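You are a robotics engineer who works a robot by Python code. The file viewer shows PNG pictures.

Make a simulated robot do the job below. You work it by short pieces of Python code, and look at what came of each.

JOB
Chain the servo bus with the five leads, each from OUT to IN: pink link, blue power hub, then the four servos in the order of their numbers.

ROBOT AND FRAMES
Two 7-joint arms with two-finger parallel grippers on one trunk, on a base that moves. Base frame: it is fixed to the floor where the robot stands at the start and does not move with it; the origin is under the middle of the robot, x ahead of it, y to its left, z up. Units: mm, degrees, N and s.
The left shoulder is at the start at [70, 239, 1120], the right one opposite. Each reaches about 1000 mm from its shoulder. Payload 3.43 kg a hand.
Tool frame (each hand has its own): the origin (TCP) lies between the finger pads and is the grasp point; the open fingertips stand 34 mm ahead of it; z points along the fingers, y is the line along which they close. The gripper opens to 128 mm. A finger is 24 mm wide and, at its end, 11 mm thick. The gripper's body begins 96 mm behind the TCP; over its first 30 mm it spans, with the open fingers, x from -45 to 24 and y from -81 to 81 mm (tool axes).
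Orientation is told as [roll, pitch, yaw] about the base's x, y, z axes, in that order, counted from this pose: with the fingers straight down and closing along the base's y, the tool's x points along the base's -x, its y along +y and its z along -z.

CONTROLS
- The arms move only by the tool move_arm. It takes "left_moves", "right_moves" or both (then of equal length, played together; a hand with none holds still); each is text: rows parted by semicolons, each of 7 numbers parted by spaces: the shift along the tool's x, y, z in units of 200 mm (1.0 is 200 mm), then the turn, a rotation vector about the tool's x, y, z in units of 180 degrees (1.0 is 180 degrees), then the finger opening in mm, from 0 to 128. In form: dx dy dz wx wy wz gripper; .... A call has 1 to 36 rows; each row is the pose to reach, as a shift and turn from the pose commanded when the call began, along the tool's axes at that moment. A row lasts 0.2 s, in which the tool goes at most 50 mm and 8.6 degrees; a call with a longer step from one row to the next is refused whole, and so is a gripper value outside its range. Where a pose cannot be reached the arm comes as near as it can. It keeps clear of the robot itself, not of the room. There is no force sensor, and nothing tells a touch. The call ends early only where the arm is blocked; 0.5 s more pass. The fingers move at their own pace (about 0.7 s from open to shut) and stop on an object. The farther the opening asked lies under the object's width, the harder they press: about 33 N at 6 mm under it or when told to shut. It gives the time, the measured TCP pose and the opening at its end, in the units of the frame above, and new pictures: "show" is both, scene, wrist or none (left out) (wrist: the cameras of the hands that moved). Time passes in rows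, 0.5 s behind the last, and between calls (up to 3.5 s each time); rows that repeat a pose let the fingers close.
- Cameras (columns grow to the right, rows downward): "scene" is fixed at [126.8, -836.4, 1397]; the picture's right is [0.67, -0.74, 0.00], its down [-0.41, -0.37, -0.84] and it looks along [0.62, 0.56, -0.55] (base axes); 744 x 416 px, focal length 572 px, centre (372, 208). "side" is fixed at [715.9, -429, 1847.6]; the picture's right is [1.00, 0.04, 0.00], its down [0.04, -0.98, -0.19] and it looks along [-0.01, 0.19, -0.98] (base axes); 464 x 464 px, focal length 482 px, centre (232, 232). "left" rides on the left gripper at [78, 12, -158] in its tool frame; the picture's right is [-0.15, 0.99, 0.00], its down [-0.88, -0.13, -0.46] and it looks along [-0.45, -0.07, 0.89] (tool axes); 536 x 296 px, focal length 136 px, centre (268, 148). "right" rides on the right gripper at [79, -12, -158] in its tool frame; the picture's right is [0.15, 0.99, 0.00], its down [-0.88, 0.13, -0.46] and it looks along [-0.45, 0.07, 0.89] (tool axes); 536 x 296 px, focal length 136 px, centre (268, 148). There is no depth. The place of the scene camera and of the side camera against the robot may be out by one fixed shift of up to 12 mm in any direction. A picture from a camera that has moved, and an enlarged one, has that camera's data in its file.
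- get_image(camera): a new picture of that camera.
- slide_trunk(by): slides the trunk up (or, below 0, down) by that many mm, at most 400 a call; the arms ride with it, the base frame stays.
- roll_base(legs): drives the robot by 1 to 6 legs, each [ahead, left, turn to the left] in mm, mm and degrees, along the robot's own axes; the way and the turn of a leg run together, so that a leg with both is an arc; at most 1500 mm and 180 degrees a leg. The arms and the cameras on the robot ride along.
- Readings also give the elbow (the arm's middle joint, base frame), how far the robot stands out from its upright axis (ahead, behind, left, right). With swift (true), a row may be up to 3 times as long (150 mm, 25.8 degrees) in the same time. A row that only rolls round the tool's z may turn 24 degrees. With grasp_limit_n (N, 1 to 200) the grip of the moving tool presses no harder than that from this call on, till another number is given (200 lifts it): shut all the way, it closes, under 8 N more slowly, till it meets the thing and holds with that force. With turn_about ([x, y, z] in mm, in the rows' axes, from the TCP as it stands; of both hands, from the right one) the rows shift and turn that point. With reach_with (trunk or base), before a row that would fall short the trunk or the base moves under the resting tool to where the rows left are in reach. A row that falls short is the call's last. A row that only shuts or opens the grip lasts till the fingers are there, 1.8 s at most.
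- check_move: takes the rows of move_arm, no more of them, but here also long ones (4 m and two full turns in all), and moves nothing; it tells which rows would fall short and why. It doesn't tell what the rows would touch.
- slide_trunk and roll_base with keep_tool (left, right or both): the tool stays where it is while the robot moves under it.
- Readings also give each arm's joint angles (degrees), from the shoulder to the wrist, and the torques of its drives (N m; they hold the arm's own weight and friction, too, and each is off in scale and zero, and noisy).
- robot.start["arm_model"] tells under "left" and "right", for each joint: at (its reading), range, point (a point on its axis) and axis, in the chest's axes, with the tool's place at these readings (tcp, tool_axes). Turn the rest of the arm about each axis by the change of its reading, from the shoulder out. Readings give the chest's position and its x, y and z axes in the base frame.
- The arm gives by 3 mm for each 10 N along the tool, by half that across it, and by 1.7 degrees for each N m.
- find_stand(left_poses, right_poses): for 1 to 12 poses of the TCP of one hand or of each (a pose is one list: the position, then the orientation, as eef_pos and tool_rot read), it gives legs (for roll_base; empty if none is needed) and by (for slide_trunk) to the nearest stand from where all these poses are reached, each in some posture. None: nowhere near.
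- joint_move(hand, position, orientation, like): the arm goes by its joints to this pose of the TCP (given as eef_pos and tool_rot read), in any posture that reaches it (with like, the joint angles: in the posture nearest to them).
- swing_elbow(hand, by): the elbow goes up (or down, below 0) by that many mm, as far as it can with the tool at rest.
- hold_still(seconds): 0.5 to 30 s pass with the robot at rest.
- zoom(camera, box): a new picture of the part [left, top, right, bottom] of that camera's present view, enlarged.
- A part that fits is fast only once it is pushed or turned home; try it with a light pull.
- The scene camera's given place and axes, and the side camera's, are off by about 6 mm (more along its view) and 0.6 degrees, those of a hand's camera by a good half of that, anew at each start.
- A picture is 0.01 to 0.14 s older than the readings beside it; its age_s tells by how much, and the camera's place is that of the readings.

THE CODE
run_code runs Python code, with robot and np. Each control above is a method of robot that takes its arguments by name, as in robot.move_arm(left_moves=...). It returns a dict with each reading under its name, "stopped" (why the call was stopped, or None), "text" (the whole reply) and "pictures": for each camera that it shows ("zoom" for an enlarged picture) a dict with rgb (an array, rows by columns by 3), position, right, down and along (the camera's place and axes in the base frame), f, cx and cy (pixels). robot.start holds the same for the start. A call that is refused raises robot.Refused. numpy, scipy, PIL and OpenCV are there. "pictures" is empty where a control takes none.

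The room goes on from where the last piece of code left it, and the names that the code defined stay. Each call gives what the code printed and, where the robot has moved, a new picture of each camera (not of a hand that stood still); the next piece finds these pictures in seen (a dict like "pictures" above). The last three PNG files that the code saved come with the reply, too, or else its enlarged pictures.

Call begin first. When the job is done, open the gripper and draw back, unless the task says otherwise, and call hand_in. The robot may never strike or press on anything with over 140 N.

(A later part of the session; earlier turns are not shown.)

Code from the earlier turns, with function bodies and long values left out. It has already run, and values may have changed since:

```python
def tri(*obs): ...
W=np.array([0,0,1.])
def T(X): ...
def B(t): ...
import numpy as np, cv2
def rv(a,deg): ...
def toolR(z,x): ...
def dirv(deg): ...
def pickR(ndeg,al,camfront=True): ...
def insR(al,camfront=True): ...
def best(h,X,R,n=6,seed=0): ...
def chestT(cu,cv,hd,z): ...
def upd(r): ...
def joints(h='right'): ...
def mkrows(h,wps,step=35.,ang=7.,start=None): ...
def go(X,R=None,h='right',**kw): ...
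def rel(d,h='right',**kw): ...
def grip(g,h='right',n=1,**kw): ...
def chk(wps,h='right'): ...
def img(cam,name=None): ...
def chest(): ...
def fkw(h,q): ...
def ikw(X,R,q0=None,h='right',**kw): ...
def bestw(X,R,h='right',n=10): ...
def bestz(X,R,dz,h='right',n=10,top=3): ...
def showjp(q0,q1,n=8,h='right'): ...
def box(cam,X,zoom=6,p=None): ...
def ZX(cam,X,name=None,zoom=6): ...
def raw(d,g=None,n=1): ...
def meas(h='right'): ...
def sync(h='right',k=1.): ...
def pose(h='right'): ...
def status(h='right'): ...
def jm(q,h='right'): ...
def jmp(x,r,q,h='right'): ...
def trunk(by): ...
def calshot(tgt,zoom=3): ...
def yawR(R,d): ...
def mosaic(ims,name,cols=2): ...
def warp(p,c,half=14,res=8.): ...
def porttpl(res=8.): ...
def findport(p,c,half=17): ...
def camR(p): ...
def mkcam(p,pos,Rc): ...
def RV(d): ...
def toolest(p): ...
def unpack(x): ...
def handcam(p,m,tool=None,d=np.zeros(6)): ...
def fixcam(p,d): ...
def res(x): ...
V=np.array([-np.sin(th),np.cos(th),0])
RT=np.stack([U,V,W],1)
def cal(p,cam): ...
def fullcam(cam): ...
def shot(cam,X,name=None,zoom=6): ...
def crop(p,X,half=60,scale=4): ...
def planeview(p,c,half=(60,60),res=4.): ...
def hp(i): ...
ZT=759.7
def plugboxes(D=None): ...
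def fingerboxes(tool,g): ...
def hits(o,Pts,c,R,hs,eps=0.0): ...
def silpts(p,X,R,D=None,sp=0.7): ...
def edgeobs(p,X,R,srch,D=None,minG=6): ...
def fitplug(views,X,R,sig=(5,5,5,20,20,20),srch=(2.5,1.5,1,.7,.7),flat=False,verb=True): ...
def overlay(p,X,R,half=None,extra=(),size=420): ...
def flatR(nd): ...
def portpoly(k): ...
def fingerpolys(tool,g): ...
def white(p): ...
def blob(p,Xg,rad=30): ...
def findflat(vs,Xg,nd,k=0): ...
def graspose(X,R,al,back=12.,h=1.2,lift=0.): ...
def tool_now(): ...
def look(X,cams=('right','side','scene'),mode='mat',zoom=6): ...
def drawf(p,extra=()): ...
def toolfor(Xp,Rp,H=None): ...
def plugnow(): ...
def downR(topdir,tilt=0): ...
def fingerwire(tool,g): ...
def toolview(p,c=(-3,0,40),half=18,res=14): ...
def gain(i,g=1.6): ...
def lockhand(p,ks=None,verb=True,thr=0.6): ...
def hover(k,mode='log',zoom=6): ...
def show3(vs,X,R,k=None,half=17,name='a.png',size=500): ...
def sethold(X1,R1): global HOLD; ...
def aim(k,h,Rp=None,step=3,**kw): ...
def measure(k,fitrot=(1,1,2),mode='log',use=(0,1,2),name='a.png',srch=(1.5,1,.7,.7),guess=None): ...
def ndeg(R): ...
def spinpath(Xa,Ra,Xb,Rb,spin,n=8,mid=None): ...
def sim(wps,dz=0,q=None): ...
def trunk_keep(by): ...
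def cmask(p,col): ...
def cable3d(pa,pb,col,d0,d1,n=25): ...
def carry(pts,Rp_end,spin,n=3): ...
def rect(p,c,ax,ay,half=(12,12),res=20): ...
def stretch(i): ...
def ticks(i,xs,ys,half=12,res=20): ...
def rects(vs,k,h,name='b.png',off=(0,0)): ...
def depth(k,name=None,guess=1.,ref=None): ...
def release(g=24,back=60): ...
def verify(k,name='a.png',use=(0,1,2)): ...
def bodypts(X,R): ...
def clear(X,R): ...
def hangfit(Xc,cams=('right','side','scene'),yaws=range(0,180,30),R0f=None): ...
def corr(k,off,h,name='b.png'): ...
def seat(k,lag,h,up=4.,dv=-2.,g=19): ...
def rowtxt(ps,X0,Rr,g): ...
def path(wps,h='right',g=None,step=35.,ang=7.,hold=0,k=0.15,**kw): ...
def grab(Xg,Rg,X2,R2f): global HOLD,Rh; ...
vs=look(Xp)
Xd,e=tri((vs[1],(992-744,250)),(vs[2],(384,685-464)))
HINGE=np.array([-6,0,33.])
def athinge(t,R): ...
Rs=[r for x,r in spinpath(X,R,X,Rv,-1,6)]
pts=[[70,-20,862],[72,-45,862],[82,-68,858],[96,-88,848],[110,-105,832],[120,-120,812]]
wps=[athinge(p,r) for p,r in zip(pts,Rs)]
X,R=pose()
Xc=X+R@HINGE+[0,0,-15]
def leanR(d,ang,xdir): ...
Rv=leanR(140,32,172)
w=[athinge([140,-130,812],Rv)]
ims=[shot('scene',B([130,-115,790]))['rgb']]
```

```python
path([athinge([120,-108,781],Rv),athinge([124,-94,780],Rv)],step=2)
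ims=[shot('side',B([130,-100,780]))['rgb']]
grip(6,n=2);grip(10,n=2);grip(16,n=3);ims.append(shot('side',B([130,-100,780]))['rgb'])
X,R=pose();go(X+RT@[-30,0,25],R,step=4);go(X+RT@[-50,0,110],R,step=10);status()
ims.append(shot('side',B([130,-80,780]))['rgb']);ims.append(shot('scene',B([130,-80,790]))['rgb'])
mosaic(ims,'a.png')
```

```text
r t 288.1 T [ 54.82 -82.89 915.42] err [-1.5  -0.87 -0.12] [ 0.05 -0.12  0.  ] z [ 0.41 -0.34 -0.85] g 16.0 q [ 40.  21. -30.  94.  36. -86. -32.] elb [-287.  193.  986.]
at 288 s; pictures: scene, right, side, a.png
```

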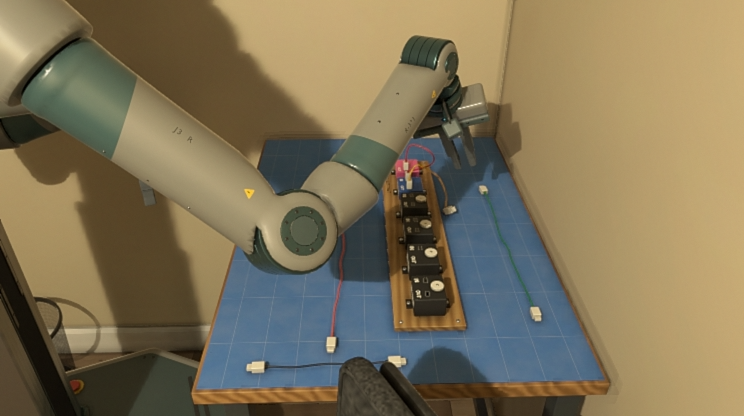

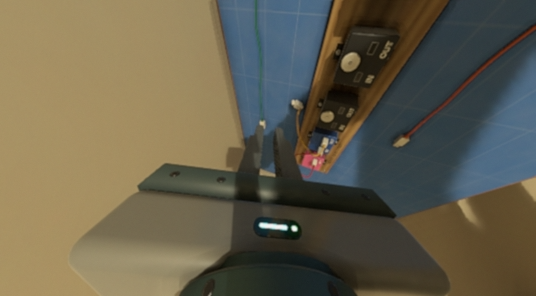

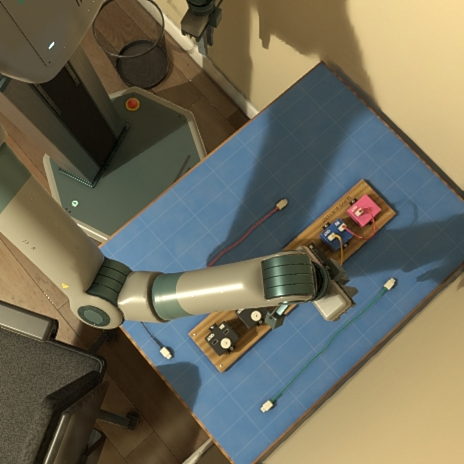

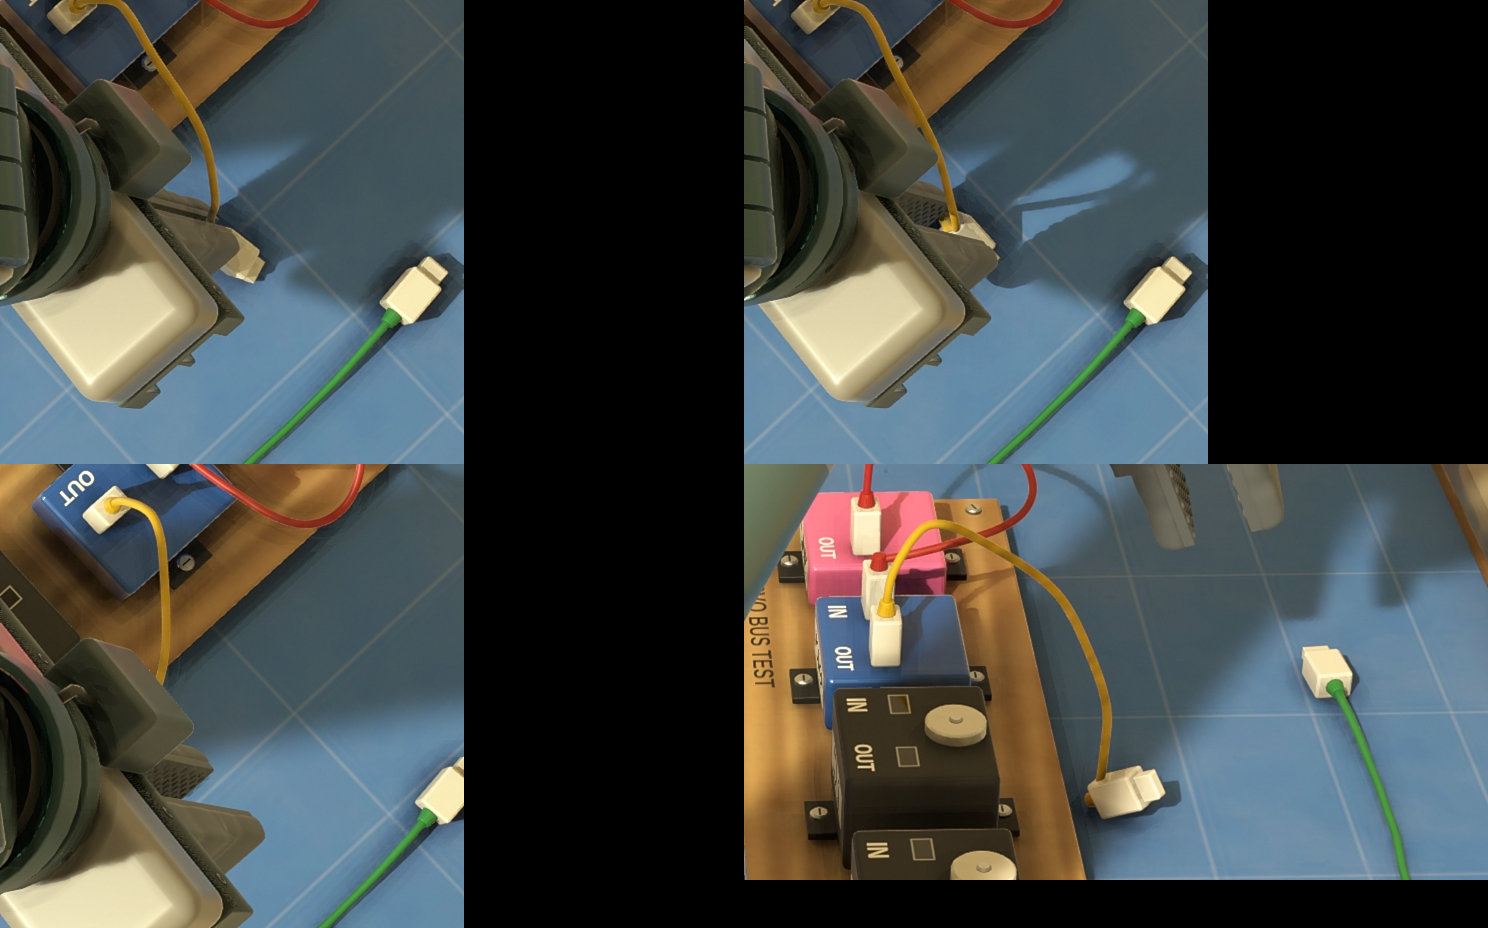

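```python
X,R=pose()
Rn=pickR(-95,36)
w=spinpath(X,R,B([95,-20,915]),Rn,0);chk(w);path(w);status()
upd(robot.hold_still(seconds=3))
vs=look(B([90,-80,768]));mosaic([crop(p,B([90,-80,772]),110,2)['rgb'] for p in vs],'a.png',3)
```

```text
every row is in reach
r t 292.2 T [ 94.94 -19.76 915.19] err [-0.36  1.35  1.11] [-0.08  0.01  0.15] z [-0.05 -0.59 -0.81] g 16.0 q [  60.   19.  -74.   98.   25. -102.  -88.] elb [-231.  127. 1075.]
at 295 s; pictures: scene, right, side, a.png
```

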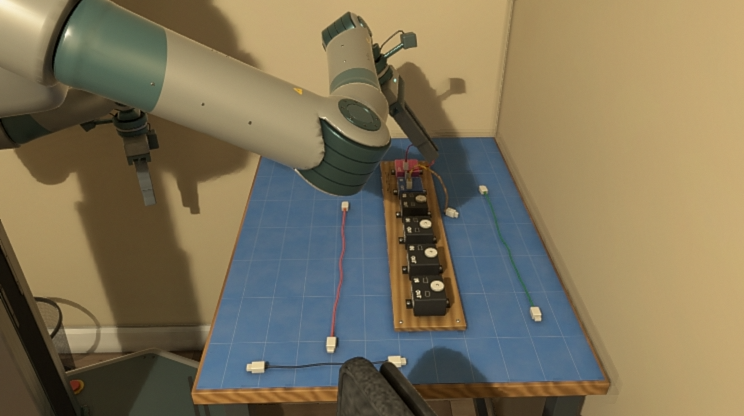

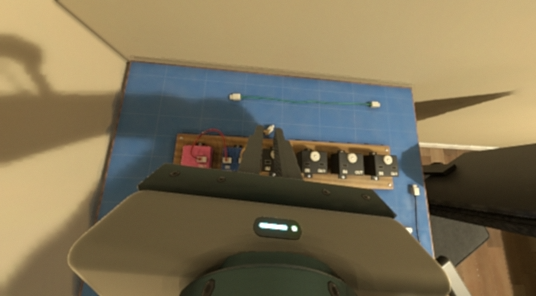

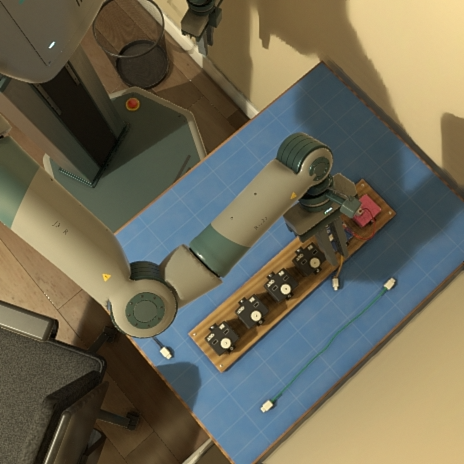

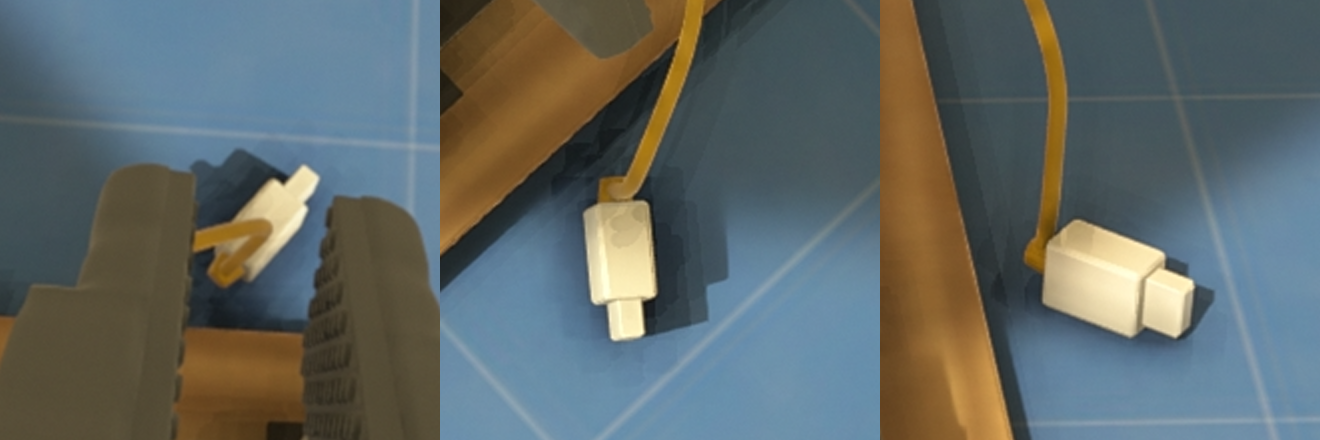

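```python
def edgeR(nd): return flatR(nd)@rv([1,0,0],90)
Xc,e=tri((crop(vs[1],B([90,-80,772]),110,2),(620-440,265)),(crop(vs[2],B([90,-80,772]),110,2),(1112-880,285)));print(T(Xc))
X2,R2=hangfit(Xc,yaws=[-140,-130,-120],R0f=edgeR)
nd=ndeg(R2);print(nd)
def vgrasp(X,nd,al,s,h):
    """tool leaning al behind the plug; tip centre s ahead of the front face and h above the table"""
    Rt=pickR(nd,al);tip=X+dirv(nd)*s;tip[2]=ZT+h
    return tip-34*Rt[:,2],Rt
Xg,Rg=vgrasp(X2,nd,8,-3,5.5);print(clear(Xg,Rg))
X,R=pose();w=spinpath(X,R,Xg+[0,0,90],Rg,0)+[(Xg,Rg)];sim(w[3::2]+w[-1:]);chk(w)
```

```text
[ 80.1  -81.34 765.4 ]
[238, 237, 236] [ 75.74 -86.82 766.05] n [-0.63 -0.77  0.01] normal [-0.77  0.63  0.05] 140.6740650178182
-129.30584791289837
vmin -164 umax 177 zmin 887 zmin_over_row 887.0
[ 88. -50. 902.] [ 60.  18. -66.  83.  38. -99. -82.] e0 mg16 elb [-219.  126. 1085.] wr [ 105.   34. 1122.]
[ 84. -66. 895.] [ 62.  16. -64.  74.  45. -98. -80.] e0 mg17 elb [-207.  122. 1096.] wr [ 103.  -10. 1124.]
[ 81. -81. 889.] [ 64.  14. -63.  63.  51. -97. -78.] e0 mg18 elb [-188.  119. 1109.] wr [ 101.  -55. 1123.]
[ 81. -81. 799.] [ 60.  11. -66.  54.  49. -86. -81.] e0 mg29 elb [-172.  138. 1079.] wr [ 101.  -55. 1033.]
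every row is in reach
at 295 s; pictures: scene, side, a.png
```

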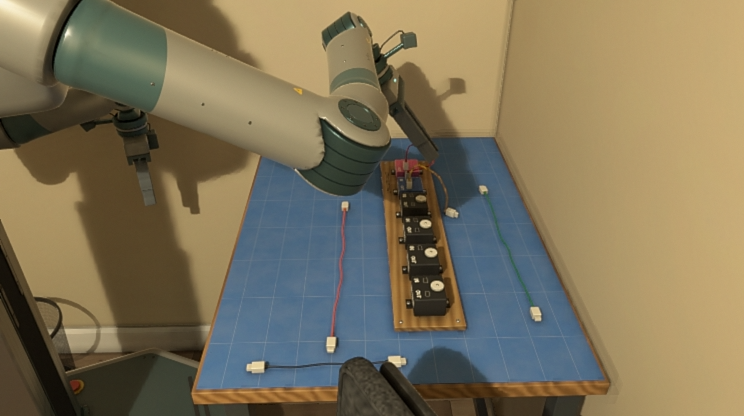

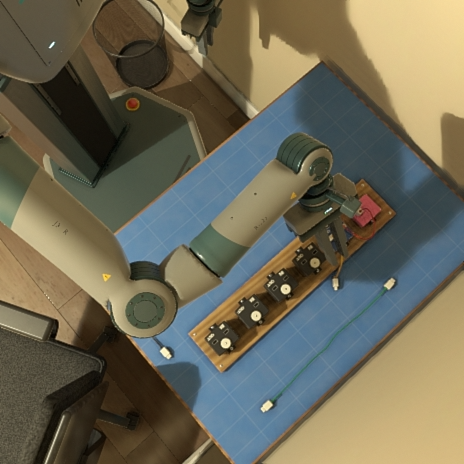

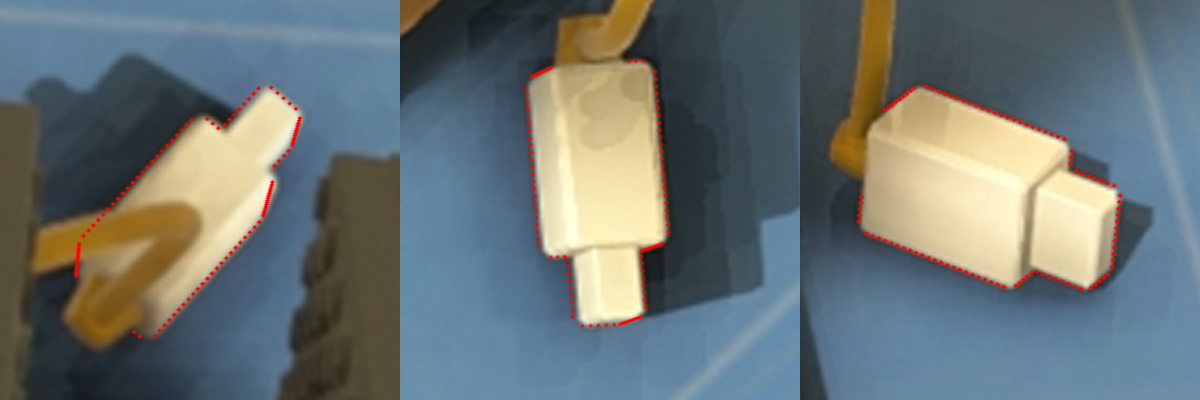

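```python
path(w[:-1],g=26);go(Xg+[0,0,25],Rg,step=6);go(Xg,Rg,step=4);status()
ims=[drawf(look(X2,cams=('right',))[0])]
for g in (20,14): grip(g,n=2)
ims.append(drawf(look(X2,cams=('right',))[0]))
grip(0,n=2);status()
vs=look(X2);ims+=[vs[0]['rgb'],vs[2]['rgb'][60:356,104:640]]
mosaic(ims,'a.png')
```

```text
r t 302.0 T [ 80.65 -80.69 798.78] err [ 0.08  0.81 -0.48] [-0.12 -0.01  0.16] z [-0.09 -0.11 -0.99] g 26.2 q [ 56.  10. -58.  56.  41. -91. -83.] elb [-173.  149. 1058.]
r t 304.4 T [ 80.65 -80.69 798.78] err [-0.49  1.08  0.52] [0.13 0.3  0.21] z [-0.09 -0.11 -0.99] g 9.1 q [ 56.  10. -58.  56.  41. -91. -83.] elb [-171.  148. 1060.]
at 304 s; pictures: scene, right, side, a.png
```

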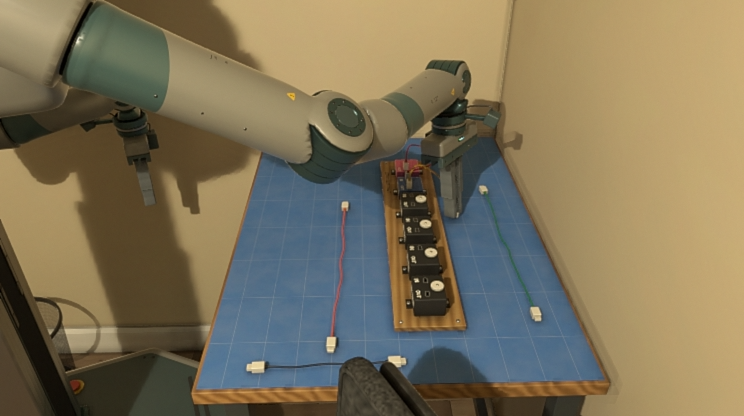

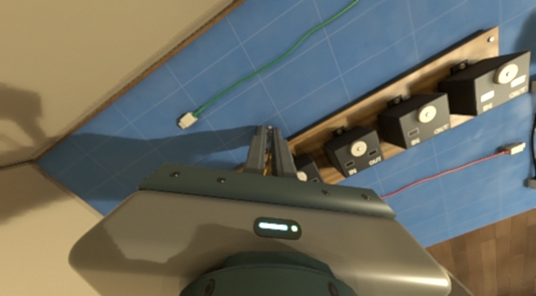

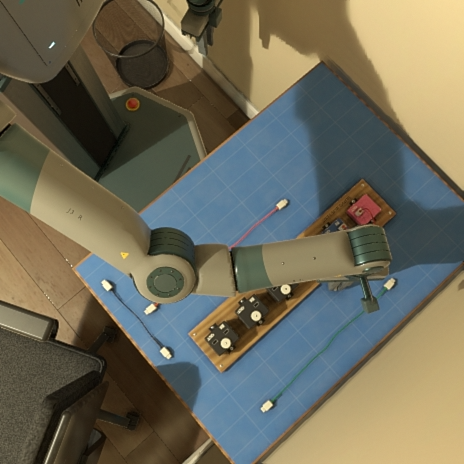

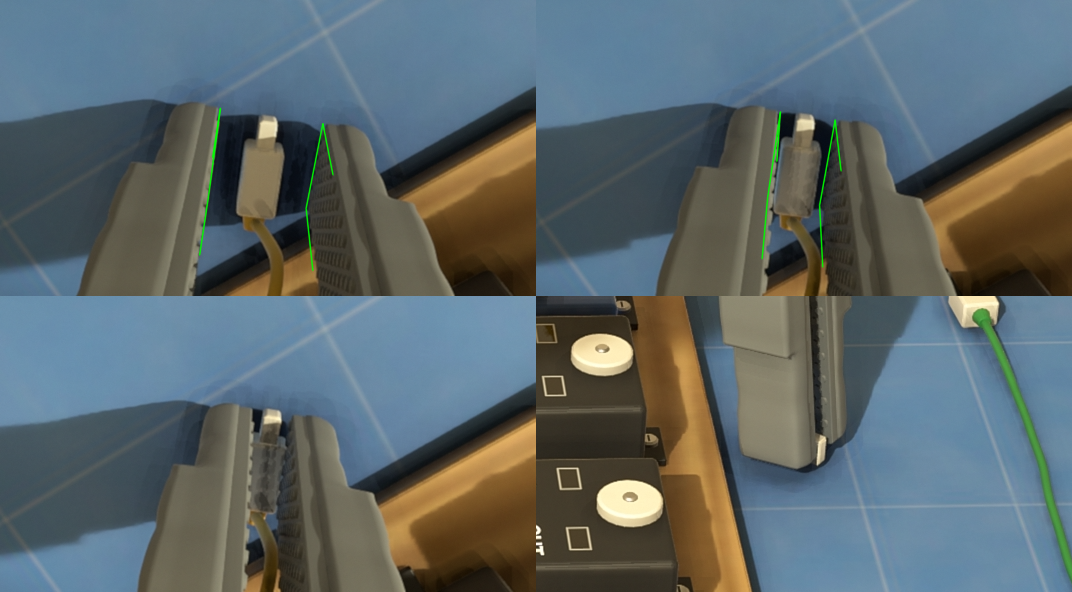

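```python
Xn=B([134,-138,766.2]);Xg,Rg=vgrasp(Xn,-96,8,-3,5.7)
X,R=pose();w=[(X+[0,0,12],R),(Xg+[0,0,12],Rg),(Xg,Rg)];sim(w);chk(w);print(clear(Xg,Rg))
path(w,step=6,ang=4);status();upd(robot.hold_still(seconds=3))
for g in (13,20,40): grip(g,n=2)
ims=[drawf(look(Xn,cams=('right',))[0])]
y=Rg[:,1];print(y@RT)
go(Xg+[0,0,6]+y*12,Rg,step=3);ims.append(drawf(look(Xn,cams=('right',))[0]))
go(Xg+[0,0,6]+y*21,Rg,step=1.5);ims.append(drawf(look(Xn,cams=('right',))[0]))
go(Xg+[0,0,6]+y*26,Rg,step=1.5);ims.append(drawf(look(Xn,cams=('right',))[0]))
mosaic(ims,'a.png');status()
```

```text
[ 81. -81. 811.] [ 58.  11. -59.  56.  43. -91. -83.] e0 mg24 elb [-171.  144. 1068.] wr [ 101.  -55. 1044.]
[ 135. -130.  811.] [  66.   -1.  -63.   25.   50.  -75. -127.] e0 mg22 elb [ -78.  150. 1124.] wr [ 138.  -98. 1045.]
[ 135. -130.  799.] [  67.   -3.  -63.   20.   50.  -72. -129.] e0 mg18 elb [ -64.  157. 1126.] wr [ 138.  -98. 1033.]
every row is in reach
vmin -212 umax 225 zmin 887 zmin_over_row 1069.0
r t 308.3 T [ 135.02 -130.24  799.27] err [1.18 0.43 1.13] [-0.23  0.28  0.03] z [-0.02 -0.14 -0.99] g 9.1 q [  66.   -2.  -60.   24.   46.  -74. -127.] elb [ -76.  154. 1119.]
[-0.99  0.1   0.  ]
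r t 318.7 T [ 109.07 -127.66  805.15] err [ 0.69 -0.36  0.45] [-0.1  -0.16  0.  ] z [-0.01 -0.14 -0.99] g 39.8 q [  62.    6.  -60.   39.   46.  -80. -123.] elb [-131.  140. 1096.]
at 319 s; pictures: scene, right, side, a.png
```

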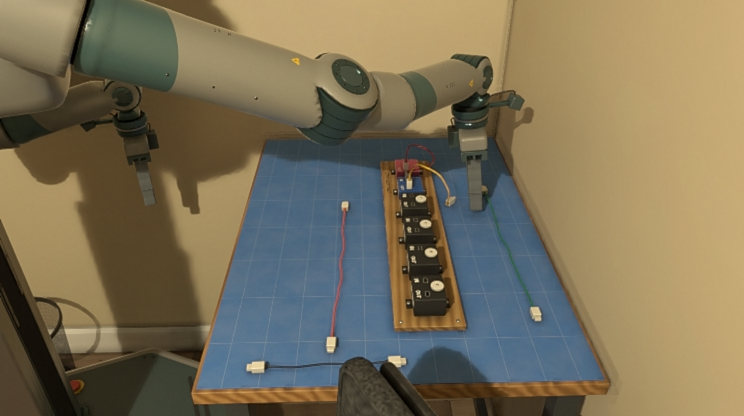

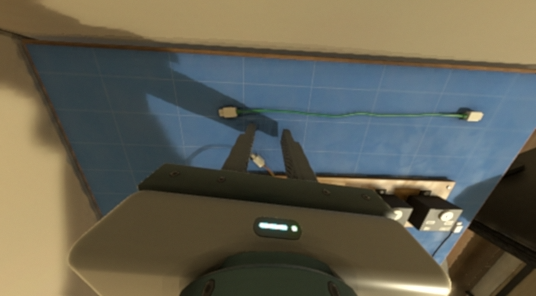

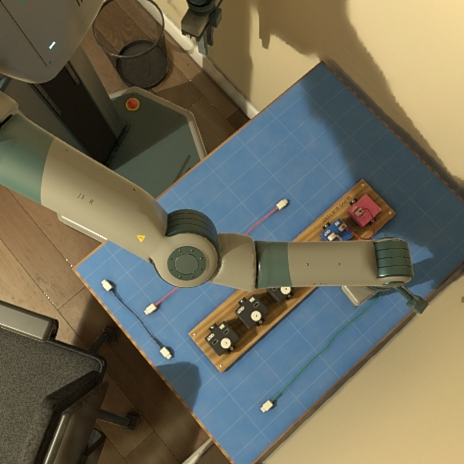

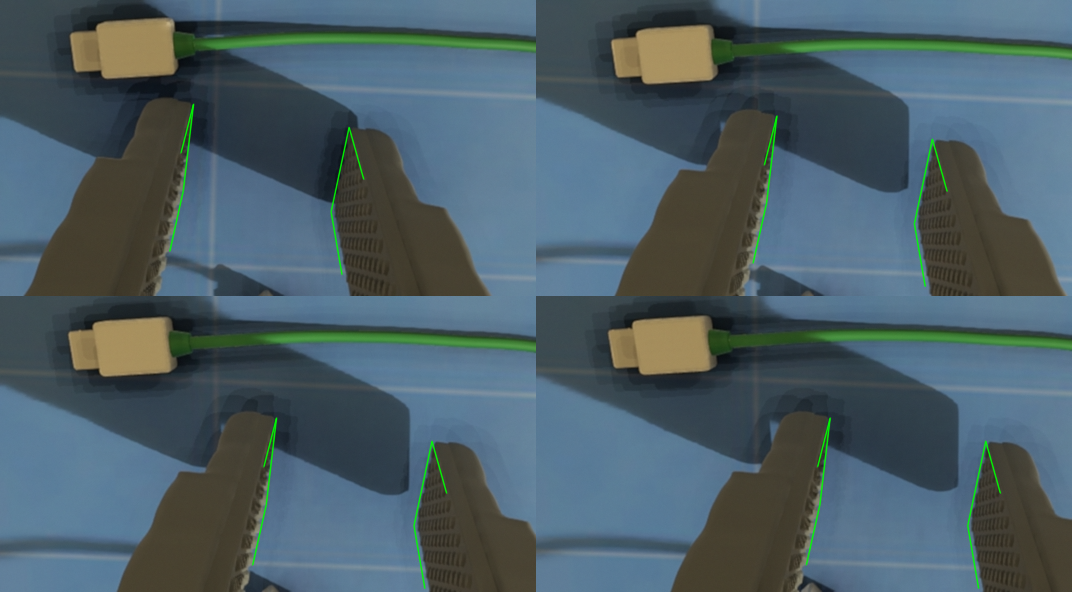

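```python
X,R=pose();path([(X+[0,0,80],R)],step=15);w=spinpath(*pose(),B([110,-10,915]),pickR(-90,36),0);path(w);status()
upd(robot.hold_still(seconds=8))
vs=look(B([115,-80,770]));mosaic([crop(p,B([115,-80,775]),130,2)['rgb'] for p in vs],'a.png',3)
b=shot('scene',B([130,-60,810]),'b',zoom=6)
```

```text
r t 323.1 T [110.15 -10.19 915.19] err [ 0.86 -1.08  1.11] [ 0.08 -0.   -0.02] z [-0.   -0.59 -0.81] g 39.8 q [  58.   18.  -72.   98.   24. -100.  -92.] elb [-224.  134. 1065.]
at 331 s; pictures: scene, right, side, a.png, b.png
```

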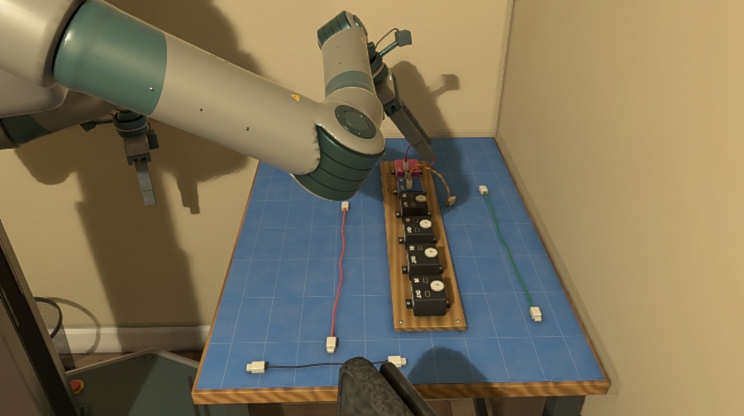

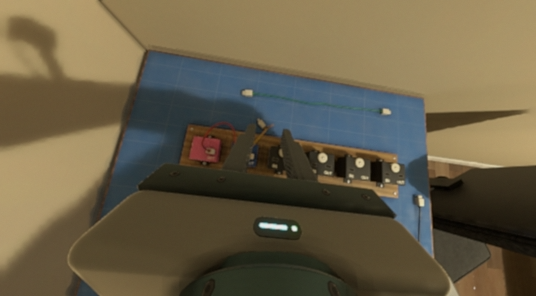

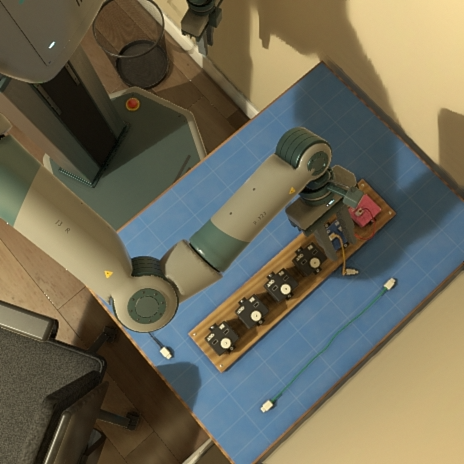

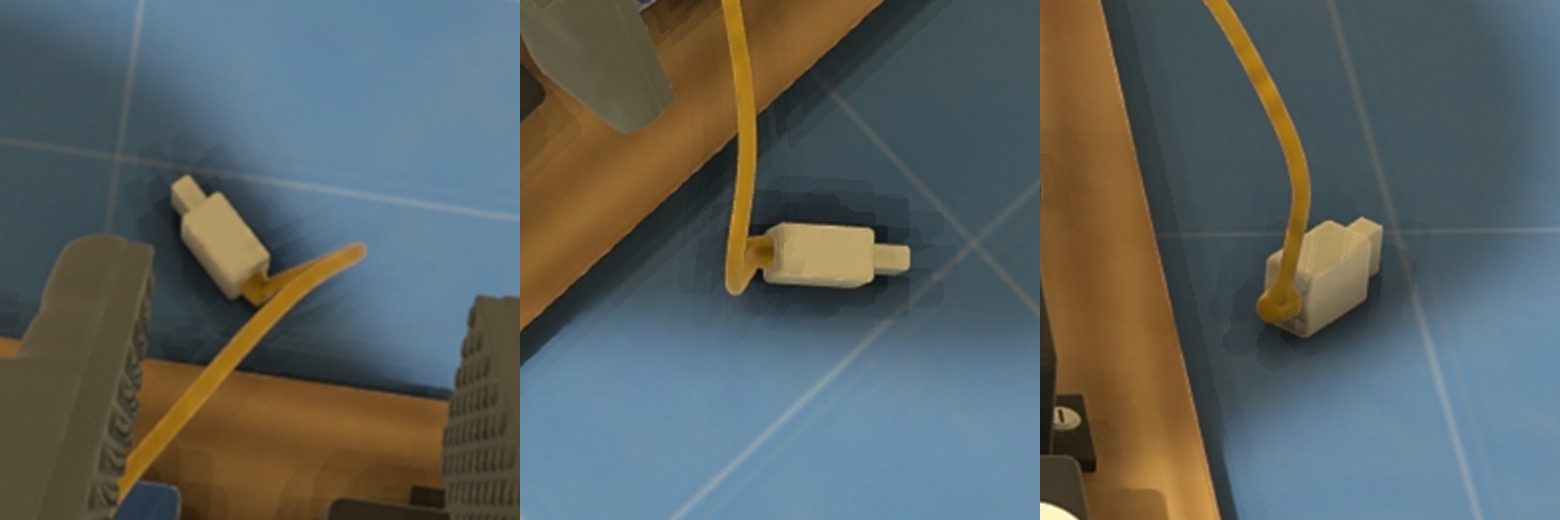

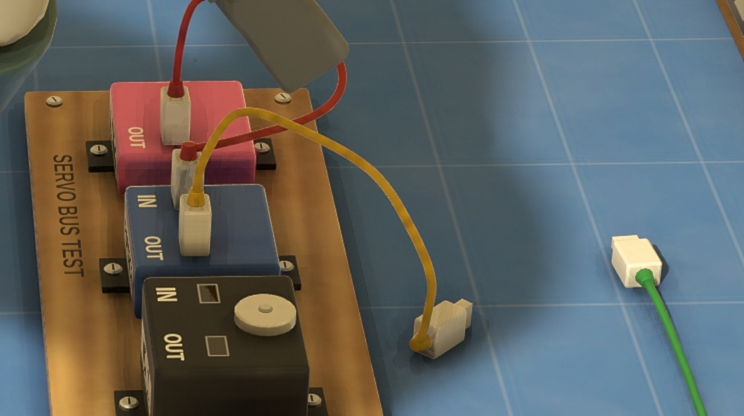

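```python
c1=crop(vs[1],B([115,-80,775]),130,2);c2=crop(vs[2],B([115,-80,775]),130,2)
Xc,e=tri((c1,(830-520,256)),(c2,(1322-1040,275)));print(T(Xc))
X2,R2=hangfit(Xc,yaws=[-55,-45,-35],R0f=edgeR);nd=ndeg(R2);print(nd)
pd=nd-90;d=dirv(pd)
Rt=pickR(pd,6)
def pusher(x,z):
    c=X2-dirv(nd)*5+d*(5+x);c[2]=ZT+z      # x measured from the far face
    return c-12*Rt[:,0]-34*Rt[:,2],Rt
w=[pusher(-15,90),pusher(-15,8)];print(T(w[1][0]+34*Rt[:,2]-12*Rt[:,0]),clear(*w[1]))
w0=spinpath(*pose(),*w[0],0);sim(w0[3::2]+w);chk(w0+w)
```

```text
[124.96 -86.12 765.53]
[157, 154, 154] [128.84 -90.88 766.43] n [ 0.71 -0.7  -0.01] normal [-0.7  -0.71 -0.02] -134.79453227450423
-44.78818398776113
[149.15 -63.32 765.19] vmin -154 umax 233 zmin 891 zmin_over_row 891.0
[127. -40. 899.] [ 59.  13. -63.  80.  36. -99. -83.] e0 mg16 elb [-185.  137. 1073.] wr [ 136.   41. 1120.]
[135. -54. 890.] [ 61.   9. -60.  68.  41. -98. -78.] e0 mg17 elb [-158.  136. 1088.] wr [ 148.   -5. 1121.]
[143. -69. 882.] [ 64.   5. -59.  52.  46. -96. -75.] e0 mg19 elb [-120.  137. 1110.] wr [ 161.  -52. 1117.]
[143. -69. 882.] [ 65.   5. -60.  52.  48. -95. -75.] e0 mg20 elb [-122.  135. 1114.] wr [ 161.  -52. 1117.]
[143. -69. 800.] [ 62.   2. -63.  41.  47. -85. -78.] e0 mg25 elb [-102.  154. 1091.] wr [ 161.  -52. 1035.]
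every row is in reach
at 331 s; pictures: scene, side, a.png
```

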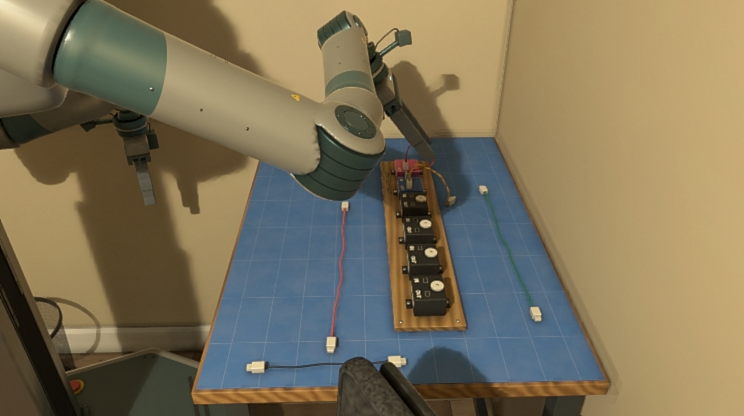

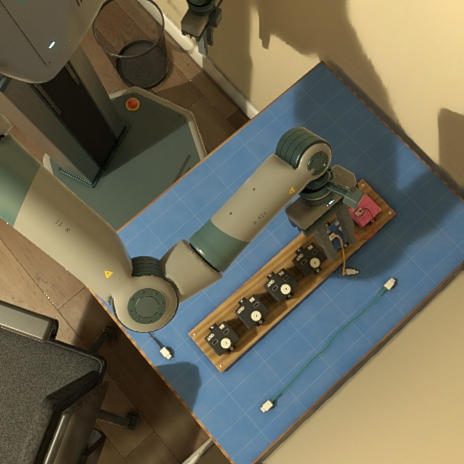

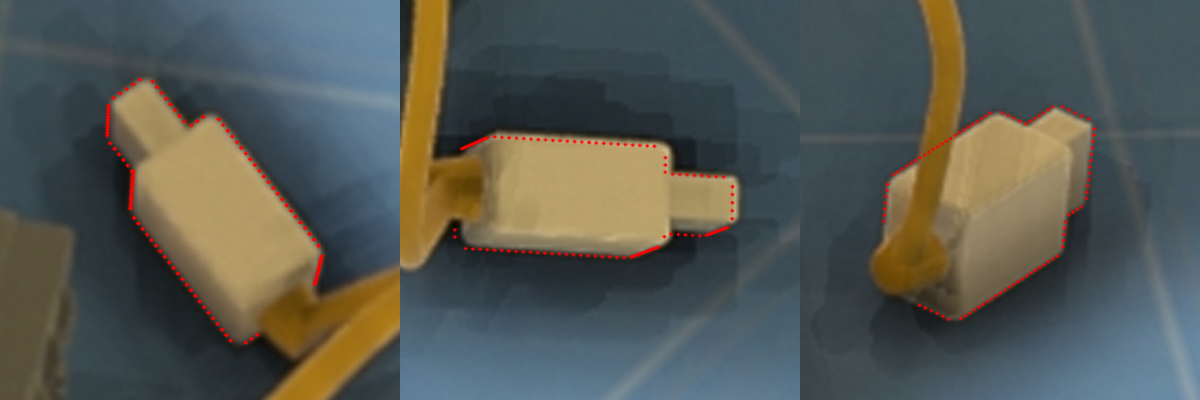

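```python
Rt=leanR(nd+180,7,nd+180);G=46.
def pusher(x,z):
    c=X2-dirv(nd)*3+d*(5+x+G/2);c[2]=ZT+z
    return c-34*Rt[:,2],Rt
w=[pusher(-13.5,100),pusher(-13.5,8)];print(clear(*w[1]))
w0=spinpath(*pose(),*w[0],0);sim(w0[3::2]+w);chk(w0+w)
path(w0,g=G);go(*pusher(-13.5,40),step=10);status()
a=look(X2);go(*w[1],step=4);status()
b=look(X2)
mosaic([drawf(a[0]),drawf(b[0]),drawf(a[2])[60:356,104:640],drawf(b[2])[60:356,104:640]],'a.png')
```

```text
vmin -166 umax 183 zmin 894 zmin_over_row 894.0
[112. -53. 904.] [  51.   12.  -47.   83.   26. -100.  -48.] e0 mg15 elb [-194.  164. 1029.] wr [ 101.   29. 1125.]
[113. -75. 899.] [  51.    8.  -38.   73.   27. -101.  -24.] e0 mg14 elb [-165.  168. 1033.] wr [  97.  -23. 1129.]
[114. -96. 893.] [  54.    3.  -29.   60.   26. -101.    1.] e0 mg14 elb [-134.  163. 1053.] wr [  93.  -76. 1128.]
[114. -96. 893.] [  55.    4.  -31.   60.   29. -100.    2.] e0 mg15 elb [-139.  159. 1057.] wr [  93.  -76. 1128.]
[114. -96. 801.] [ 52.   3. -35.  49.  29. -87.  -0.] e0 mg26 elb [-135.  173. 1038.] wr [  93.  -76. 1036.]
every row is in reach
r t 338.5 T [113.54 -95.84 833.41] err [-0.05  1.67 -0.21] [ 0.    0.24 -0.05] z [ 0.09 -0.09 -0.99] g 45.6 q [ 50.   0. -24.  55.  19. -95.  -4.] elb [-120.  187. 1030.]
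r t 340.5 T [113.52 -96.02 801.53] err [-0.2   0.64  0.47] [ 0.    0.24 -0.05] z [ 0.09 -0.09 -0.99] g 45.6 q [ 50.  -0. -24.  51.  18. -91.  -4.] elb [-119.  190. 1023.]
at 341 s; pictures: scene, right, side, a.png
```

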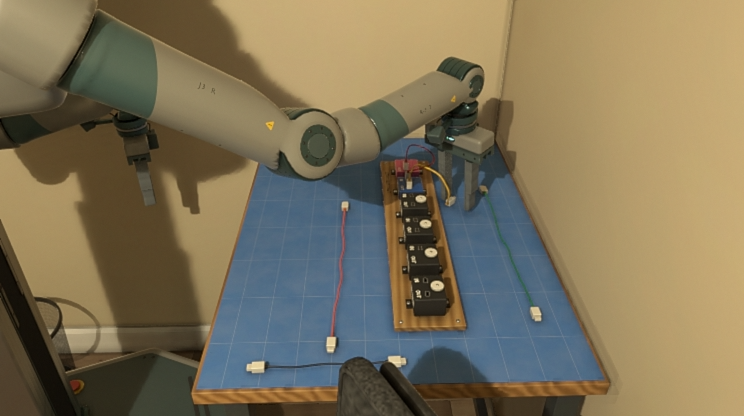

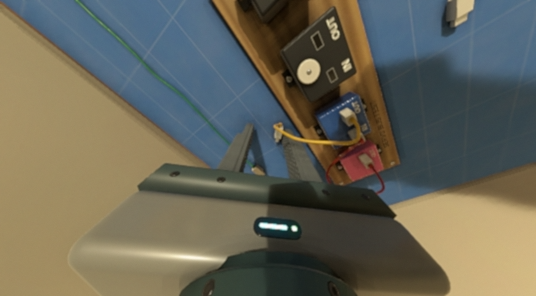

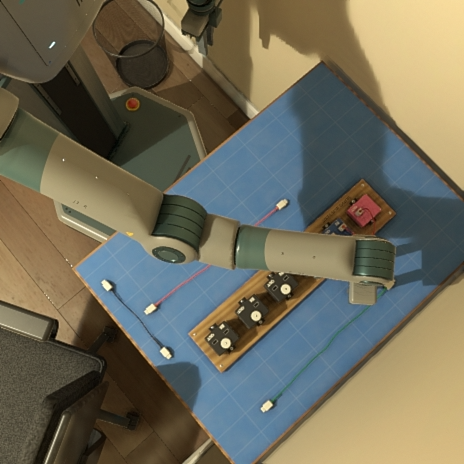

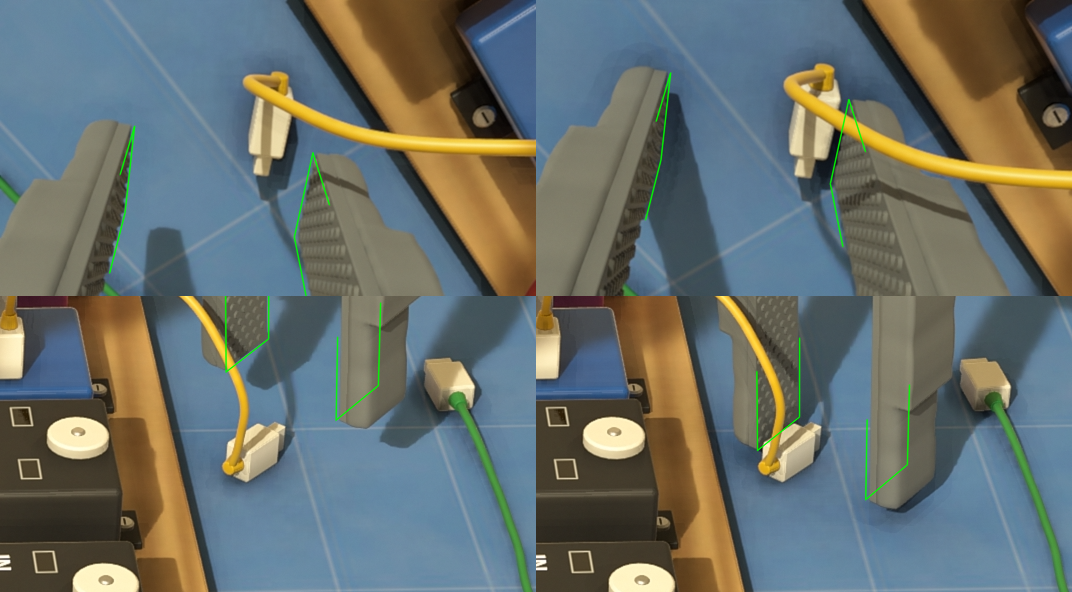

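```python
path([pusher(x,z) for x,z in [(-10,8),(-7,11),(-4,13),(0,14.3),(3,15)]],step=1.2,k=0)
a=look(X2)
go(*pusher(-3,25),step=4,k=0)
b=look(X2)
mosaic([a[0]['rgb'],b[0]['rgb'],a[2]['rgb'][60:356,104:640],b[2]['rgb'][60:356,104:640]],'a.png')
```

```text
at 345 s; pictures: scene, right, side, a.png
```

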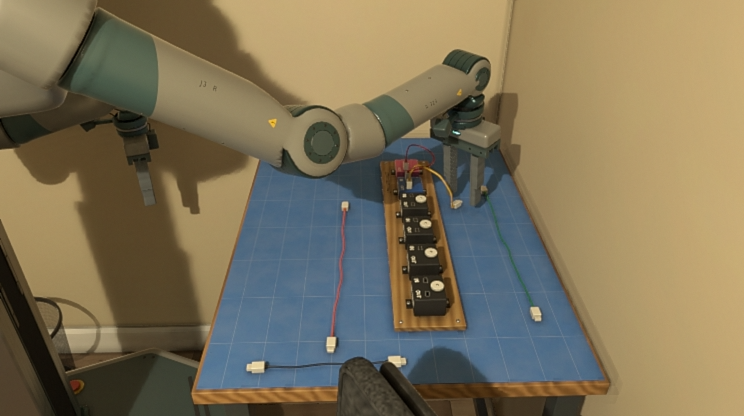

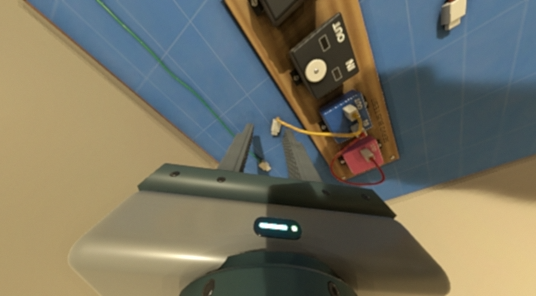

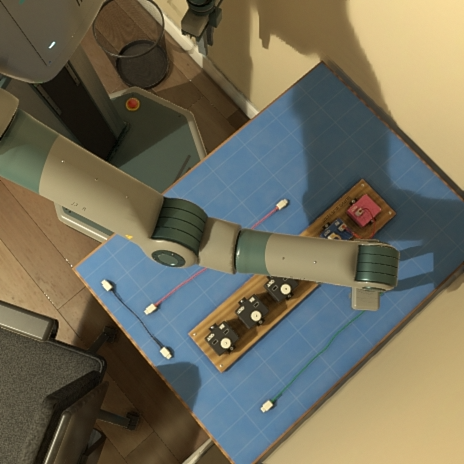

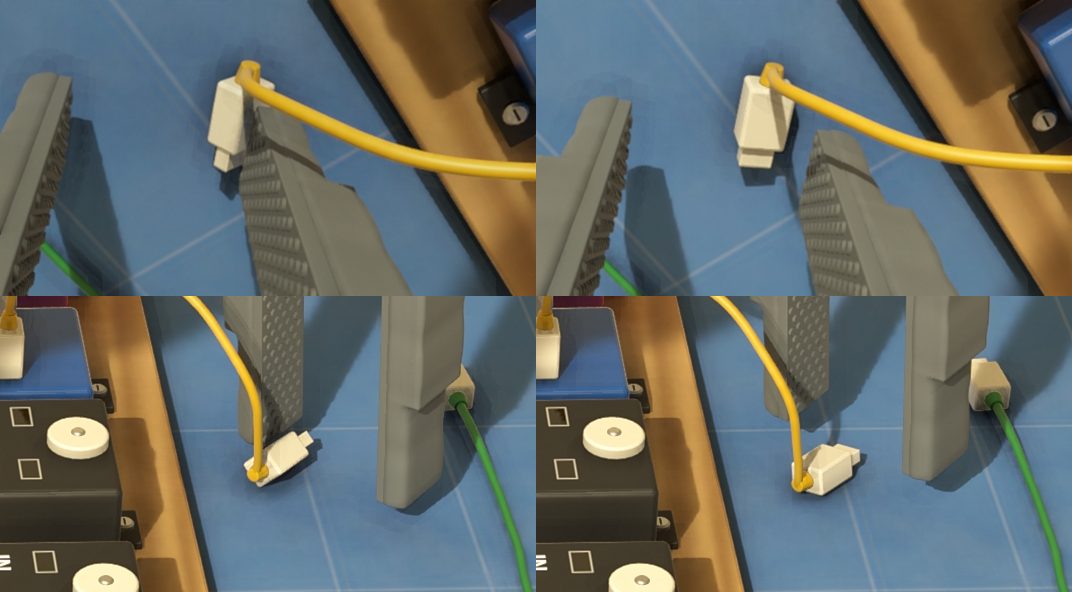

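```python
X,R=pose();go(X+RT@[8,-5,85],R,step=12)
w=spinpath(*pose(),B([60,40,915]),pickR(-90,36),0);chk(w);path(w);status()
v2=look(B([118,-98,765]),cams=('side','scene'))
X2,R2=findflat(v2,[118,-98],-48);R2f=flatR(ndeg(R2));X2[2]=ZT+5
a=shot('side',B([115,-50,810]));b=shot('scene',B([115,-50,810]))
C=cable3d(b,a,'yel',1000,1250);C=C[np.argsort(np.linalg.norm(C-X2,axis=1))]
Xg,Rg=graspose(X2,R2f,45,back=13,h=1.0);print(clear(Xg,Rg))
for c in C[::2]: print(T(c).round(),' tool:',(Rg.T@(c-Xg)).round())
mosaic([a['rgb'],b['rgb']],'a.png')
```

```text
every row is in reach
r t 353.5 T [ 59.75  39.92 915.21] err [-1.4  -0.48  1.19] [ 0.08 -0.   -0.02] z [-0.   -0.59 -0.81] g 45.6 q [  54.   24.  -72.  112.   23. -107.  -88.] elb [-271.  142. 1050.]
plug [ 118.44 -101.41  764.33] n [ 0.66 -0.75  0.  ] w [ 0.75  0.66 -0.01]  side:109/0.14/-0.13 scene:91/0.15/-0.07
vmin -98 umax 131 zmin 827 zmin_over_row 827.0
[105. -85. 771.]  tool: [-11.  -1.  21.]
[101. -83. 784.]  tool: [-4.  1.  9.]
[ 96. -78. 804.]  tool: [  5.   2. -11.]
[ 99. -73. 813.]  tool: [ 10.  -4. -18.]
[102. -68. 821.]  tool: [ 15. -10. -25.]
[106. -63. 829.]  tool: [ 19. -16. -31.]
[110. -57. 834.]  tool: [ 22. -23. -36.]
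[116. -50. 838.]  tool: [ 23. -32. -40.]
[121. -41. 840.]  tool: [ 22. -41. -44.]
[126. -33. 843.]  tool: [ 22. -51. -48.]
[131. -24. 845.]  tool: [ 21. -61. -52.]
[134. -19. 845.]  tool: [ 20. -66. -53.]
[138.  -3. 827.]  tool: [  1. -80. -47.]
[138.  -5. 833.]  tool: [  6. -78. -50.]
[137. -11. 842.]  tool: [ 15. -74. -54.]
at 354 s; pictures: scene, right, side, a.png
```

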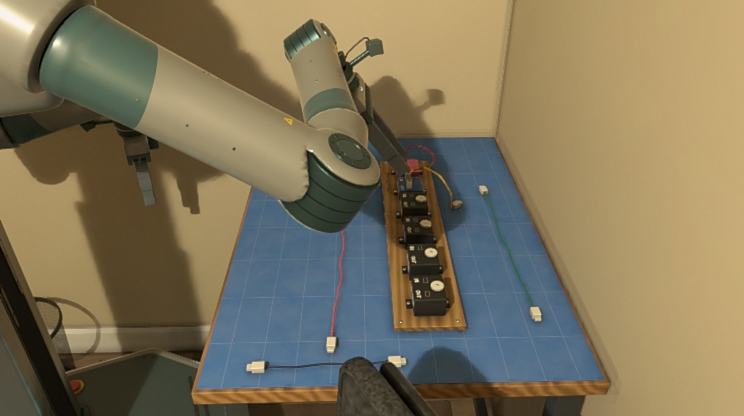

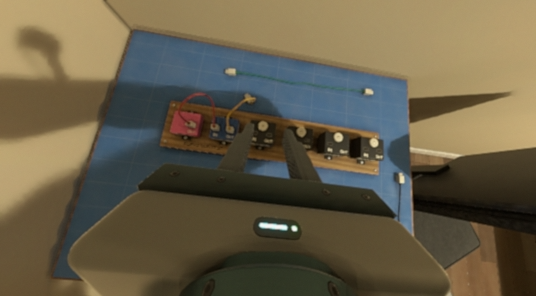

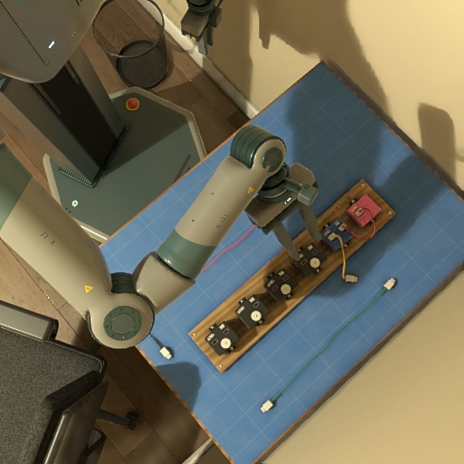

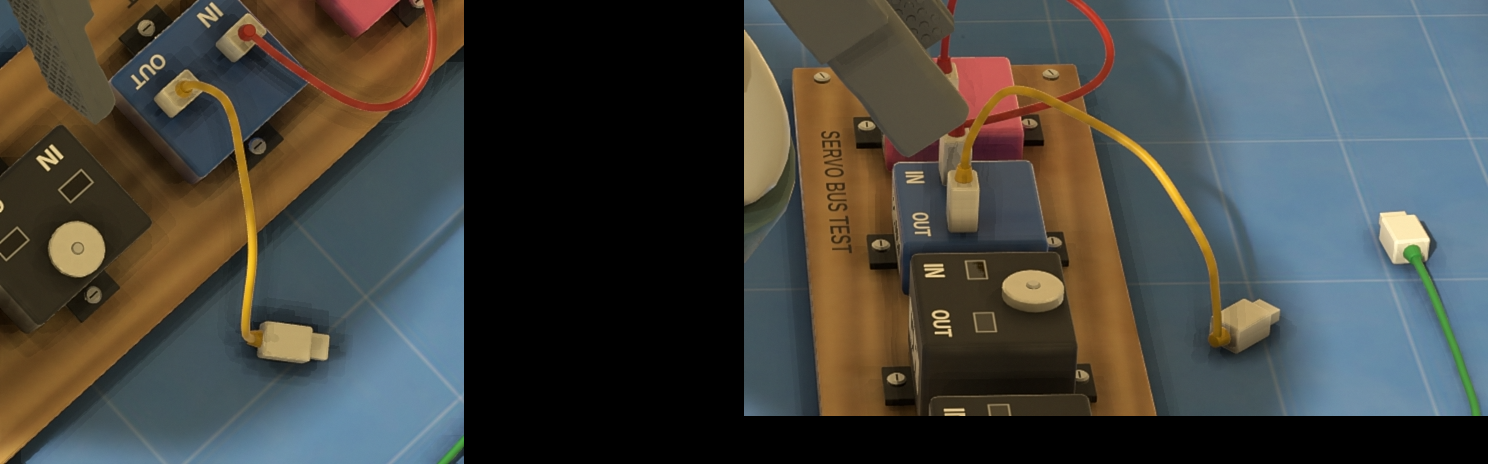

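```python
Xg,Rg=graspose(X2,R2f,37,back=15,h=1.0);print(clear(Xg,Rg))
w=spinpath(*pose(),Xg+[0,0,110],Rg,0);sim(w[3::2]+[(Xg,Rg)]);chk(w+[(Xg,Rg)])
path(w,g=30);go(Xg+[0,0,60],Rg,step=10);go(Xg+[0,0,35],Rg,step=2.5)
a=look(X2);X3,R3=fitplug(a[:1],X2,R2f,flat=True,srch=(4,3,2,1.5,1,.7))
go(Xg+[0,0,14],Rg,step=2);upd(robot.hold_still(seconds=2));status()
b=look(X2);X3,R3=fitplug(b[:1],X3,R3,flat=True,srch=(4,3,2,1.5,1,.7))
mosaic([drawf(a[0]),drawf(b[0]),drawf(a[2])[60:356,104:640],drawf(b[2])[60:356,104:640]],'a.png')
```

```text
vmin -109 umax 141 zmin 843 zmin_over_row 843.0
[ 81. -21. 910.] [  59.   30.  -75.  104.   31.  -83. -108.] e0 mg32 elb [-305.  123. 1092.] wr [  33.  105. 1104.]
[ 91. -51. 908.] [  62.   31.  -78.   99.   36.  -71. -119.] e0 mg44 elb [-314.  116. 1110.] wr [  20.   66. 1100.]
[101. -82. 905.] [  65.   32.  -81.   92.   42.  -59. -132.] e0 mg40 elb [-318.  109. 1126.] wr [   8.   25. 1094.]
[101. -82. 795.] [  58.   29.  -84.   81.   36.  -48. -131.] e0 mg41 elb [-299.  129. 1078.] wr [  8.  25. 984.]
every row is in reach
plug [ 117.95 -102.17  764.77] n [ 0.67 -0.74 -0.  ] w [0.74 0.67 0.01]  right:109/0.13/-0.12
r t 365.0 T [101.44 -81.86 809.3 ] err [-0.    0.11  1.2 ] [0.17 0.06 0.17] z [ 0.4  -0.45 -0.8 ] g 29.6 q [  55.   29.  -77.   84.   35.  -53. -135.] elb [-306.  139. 1062.]
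plug [ 118.3  -102.22  764.8 ] n [ 0.67 -0.75 -0.  ] w [0.75 0.67 0.01]  right:109/0.17/-0.13
at 365 s; pictures: scene, right, side, a.png
```

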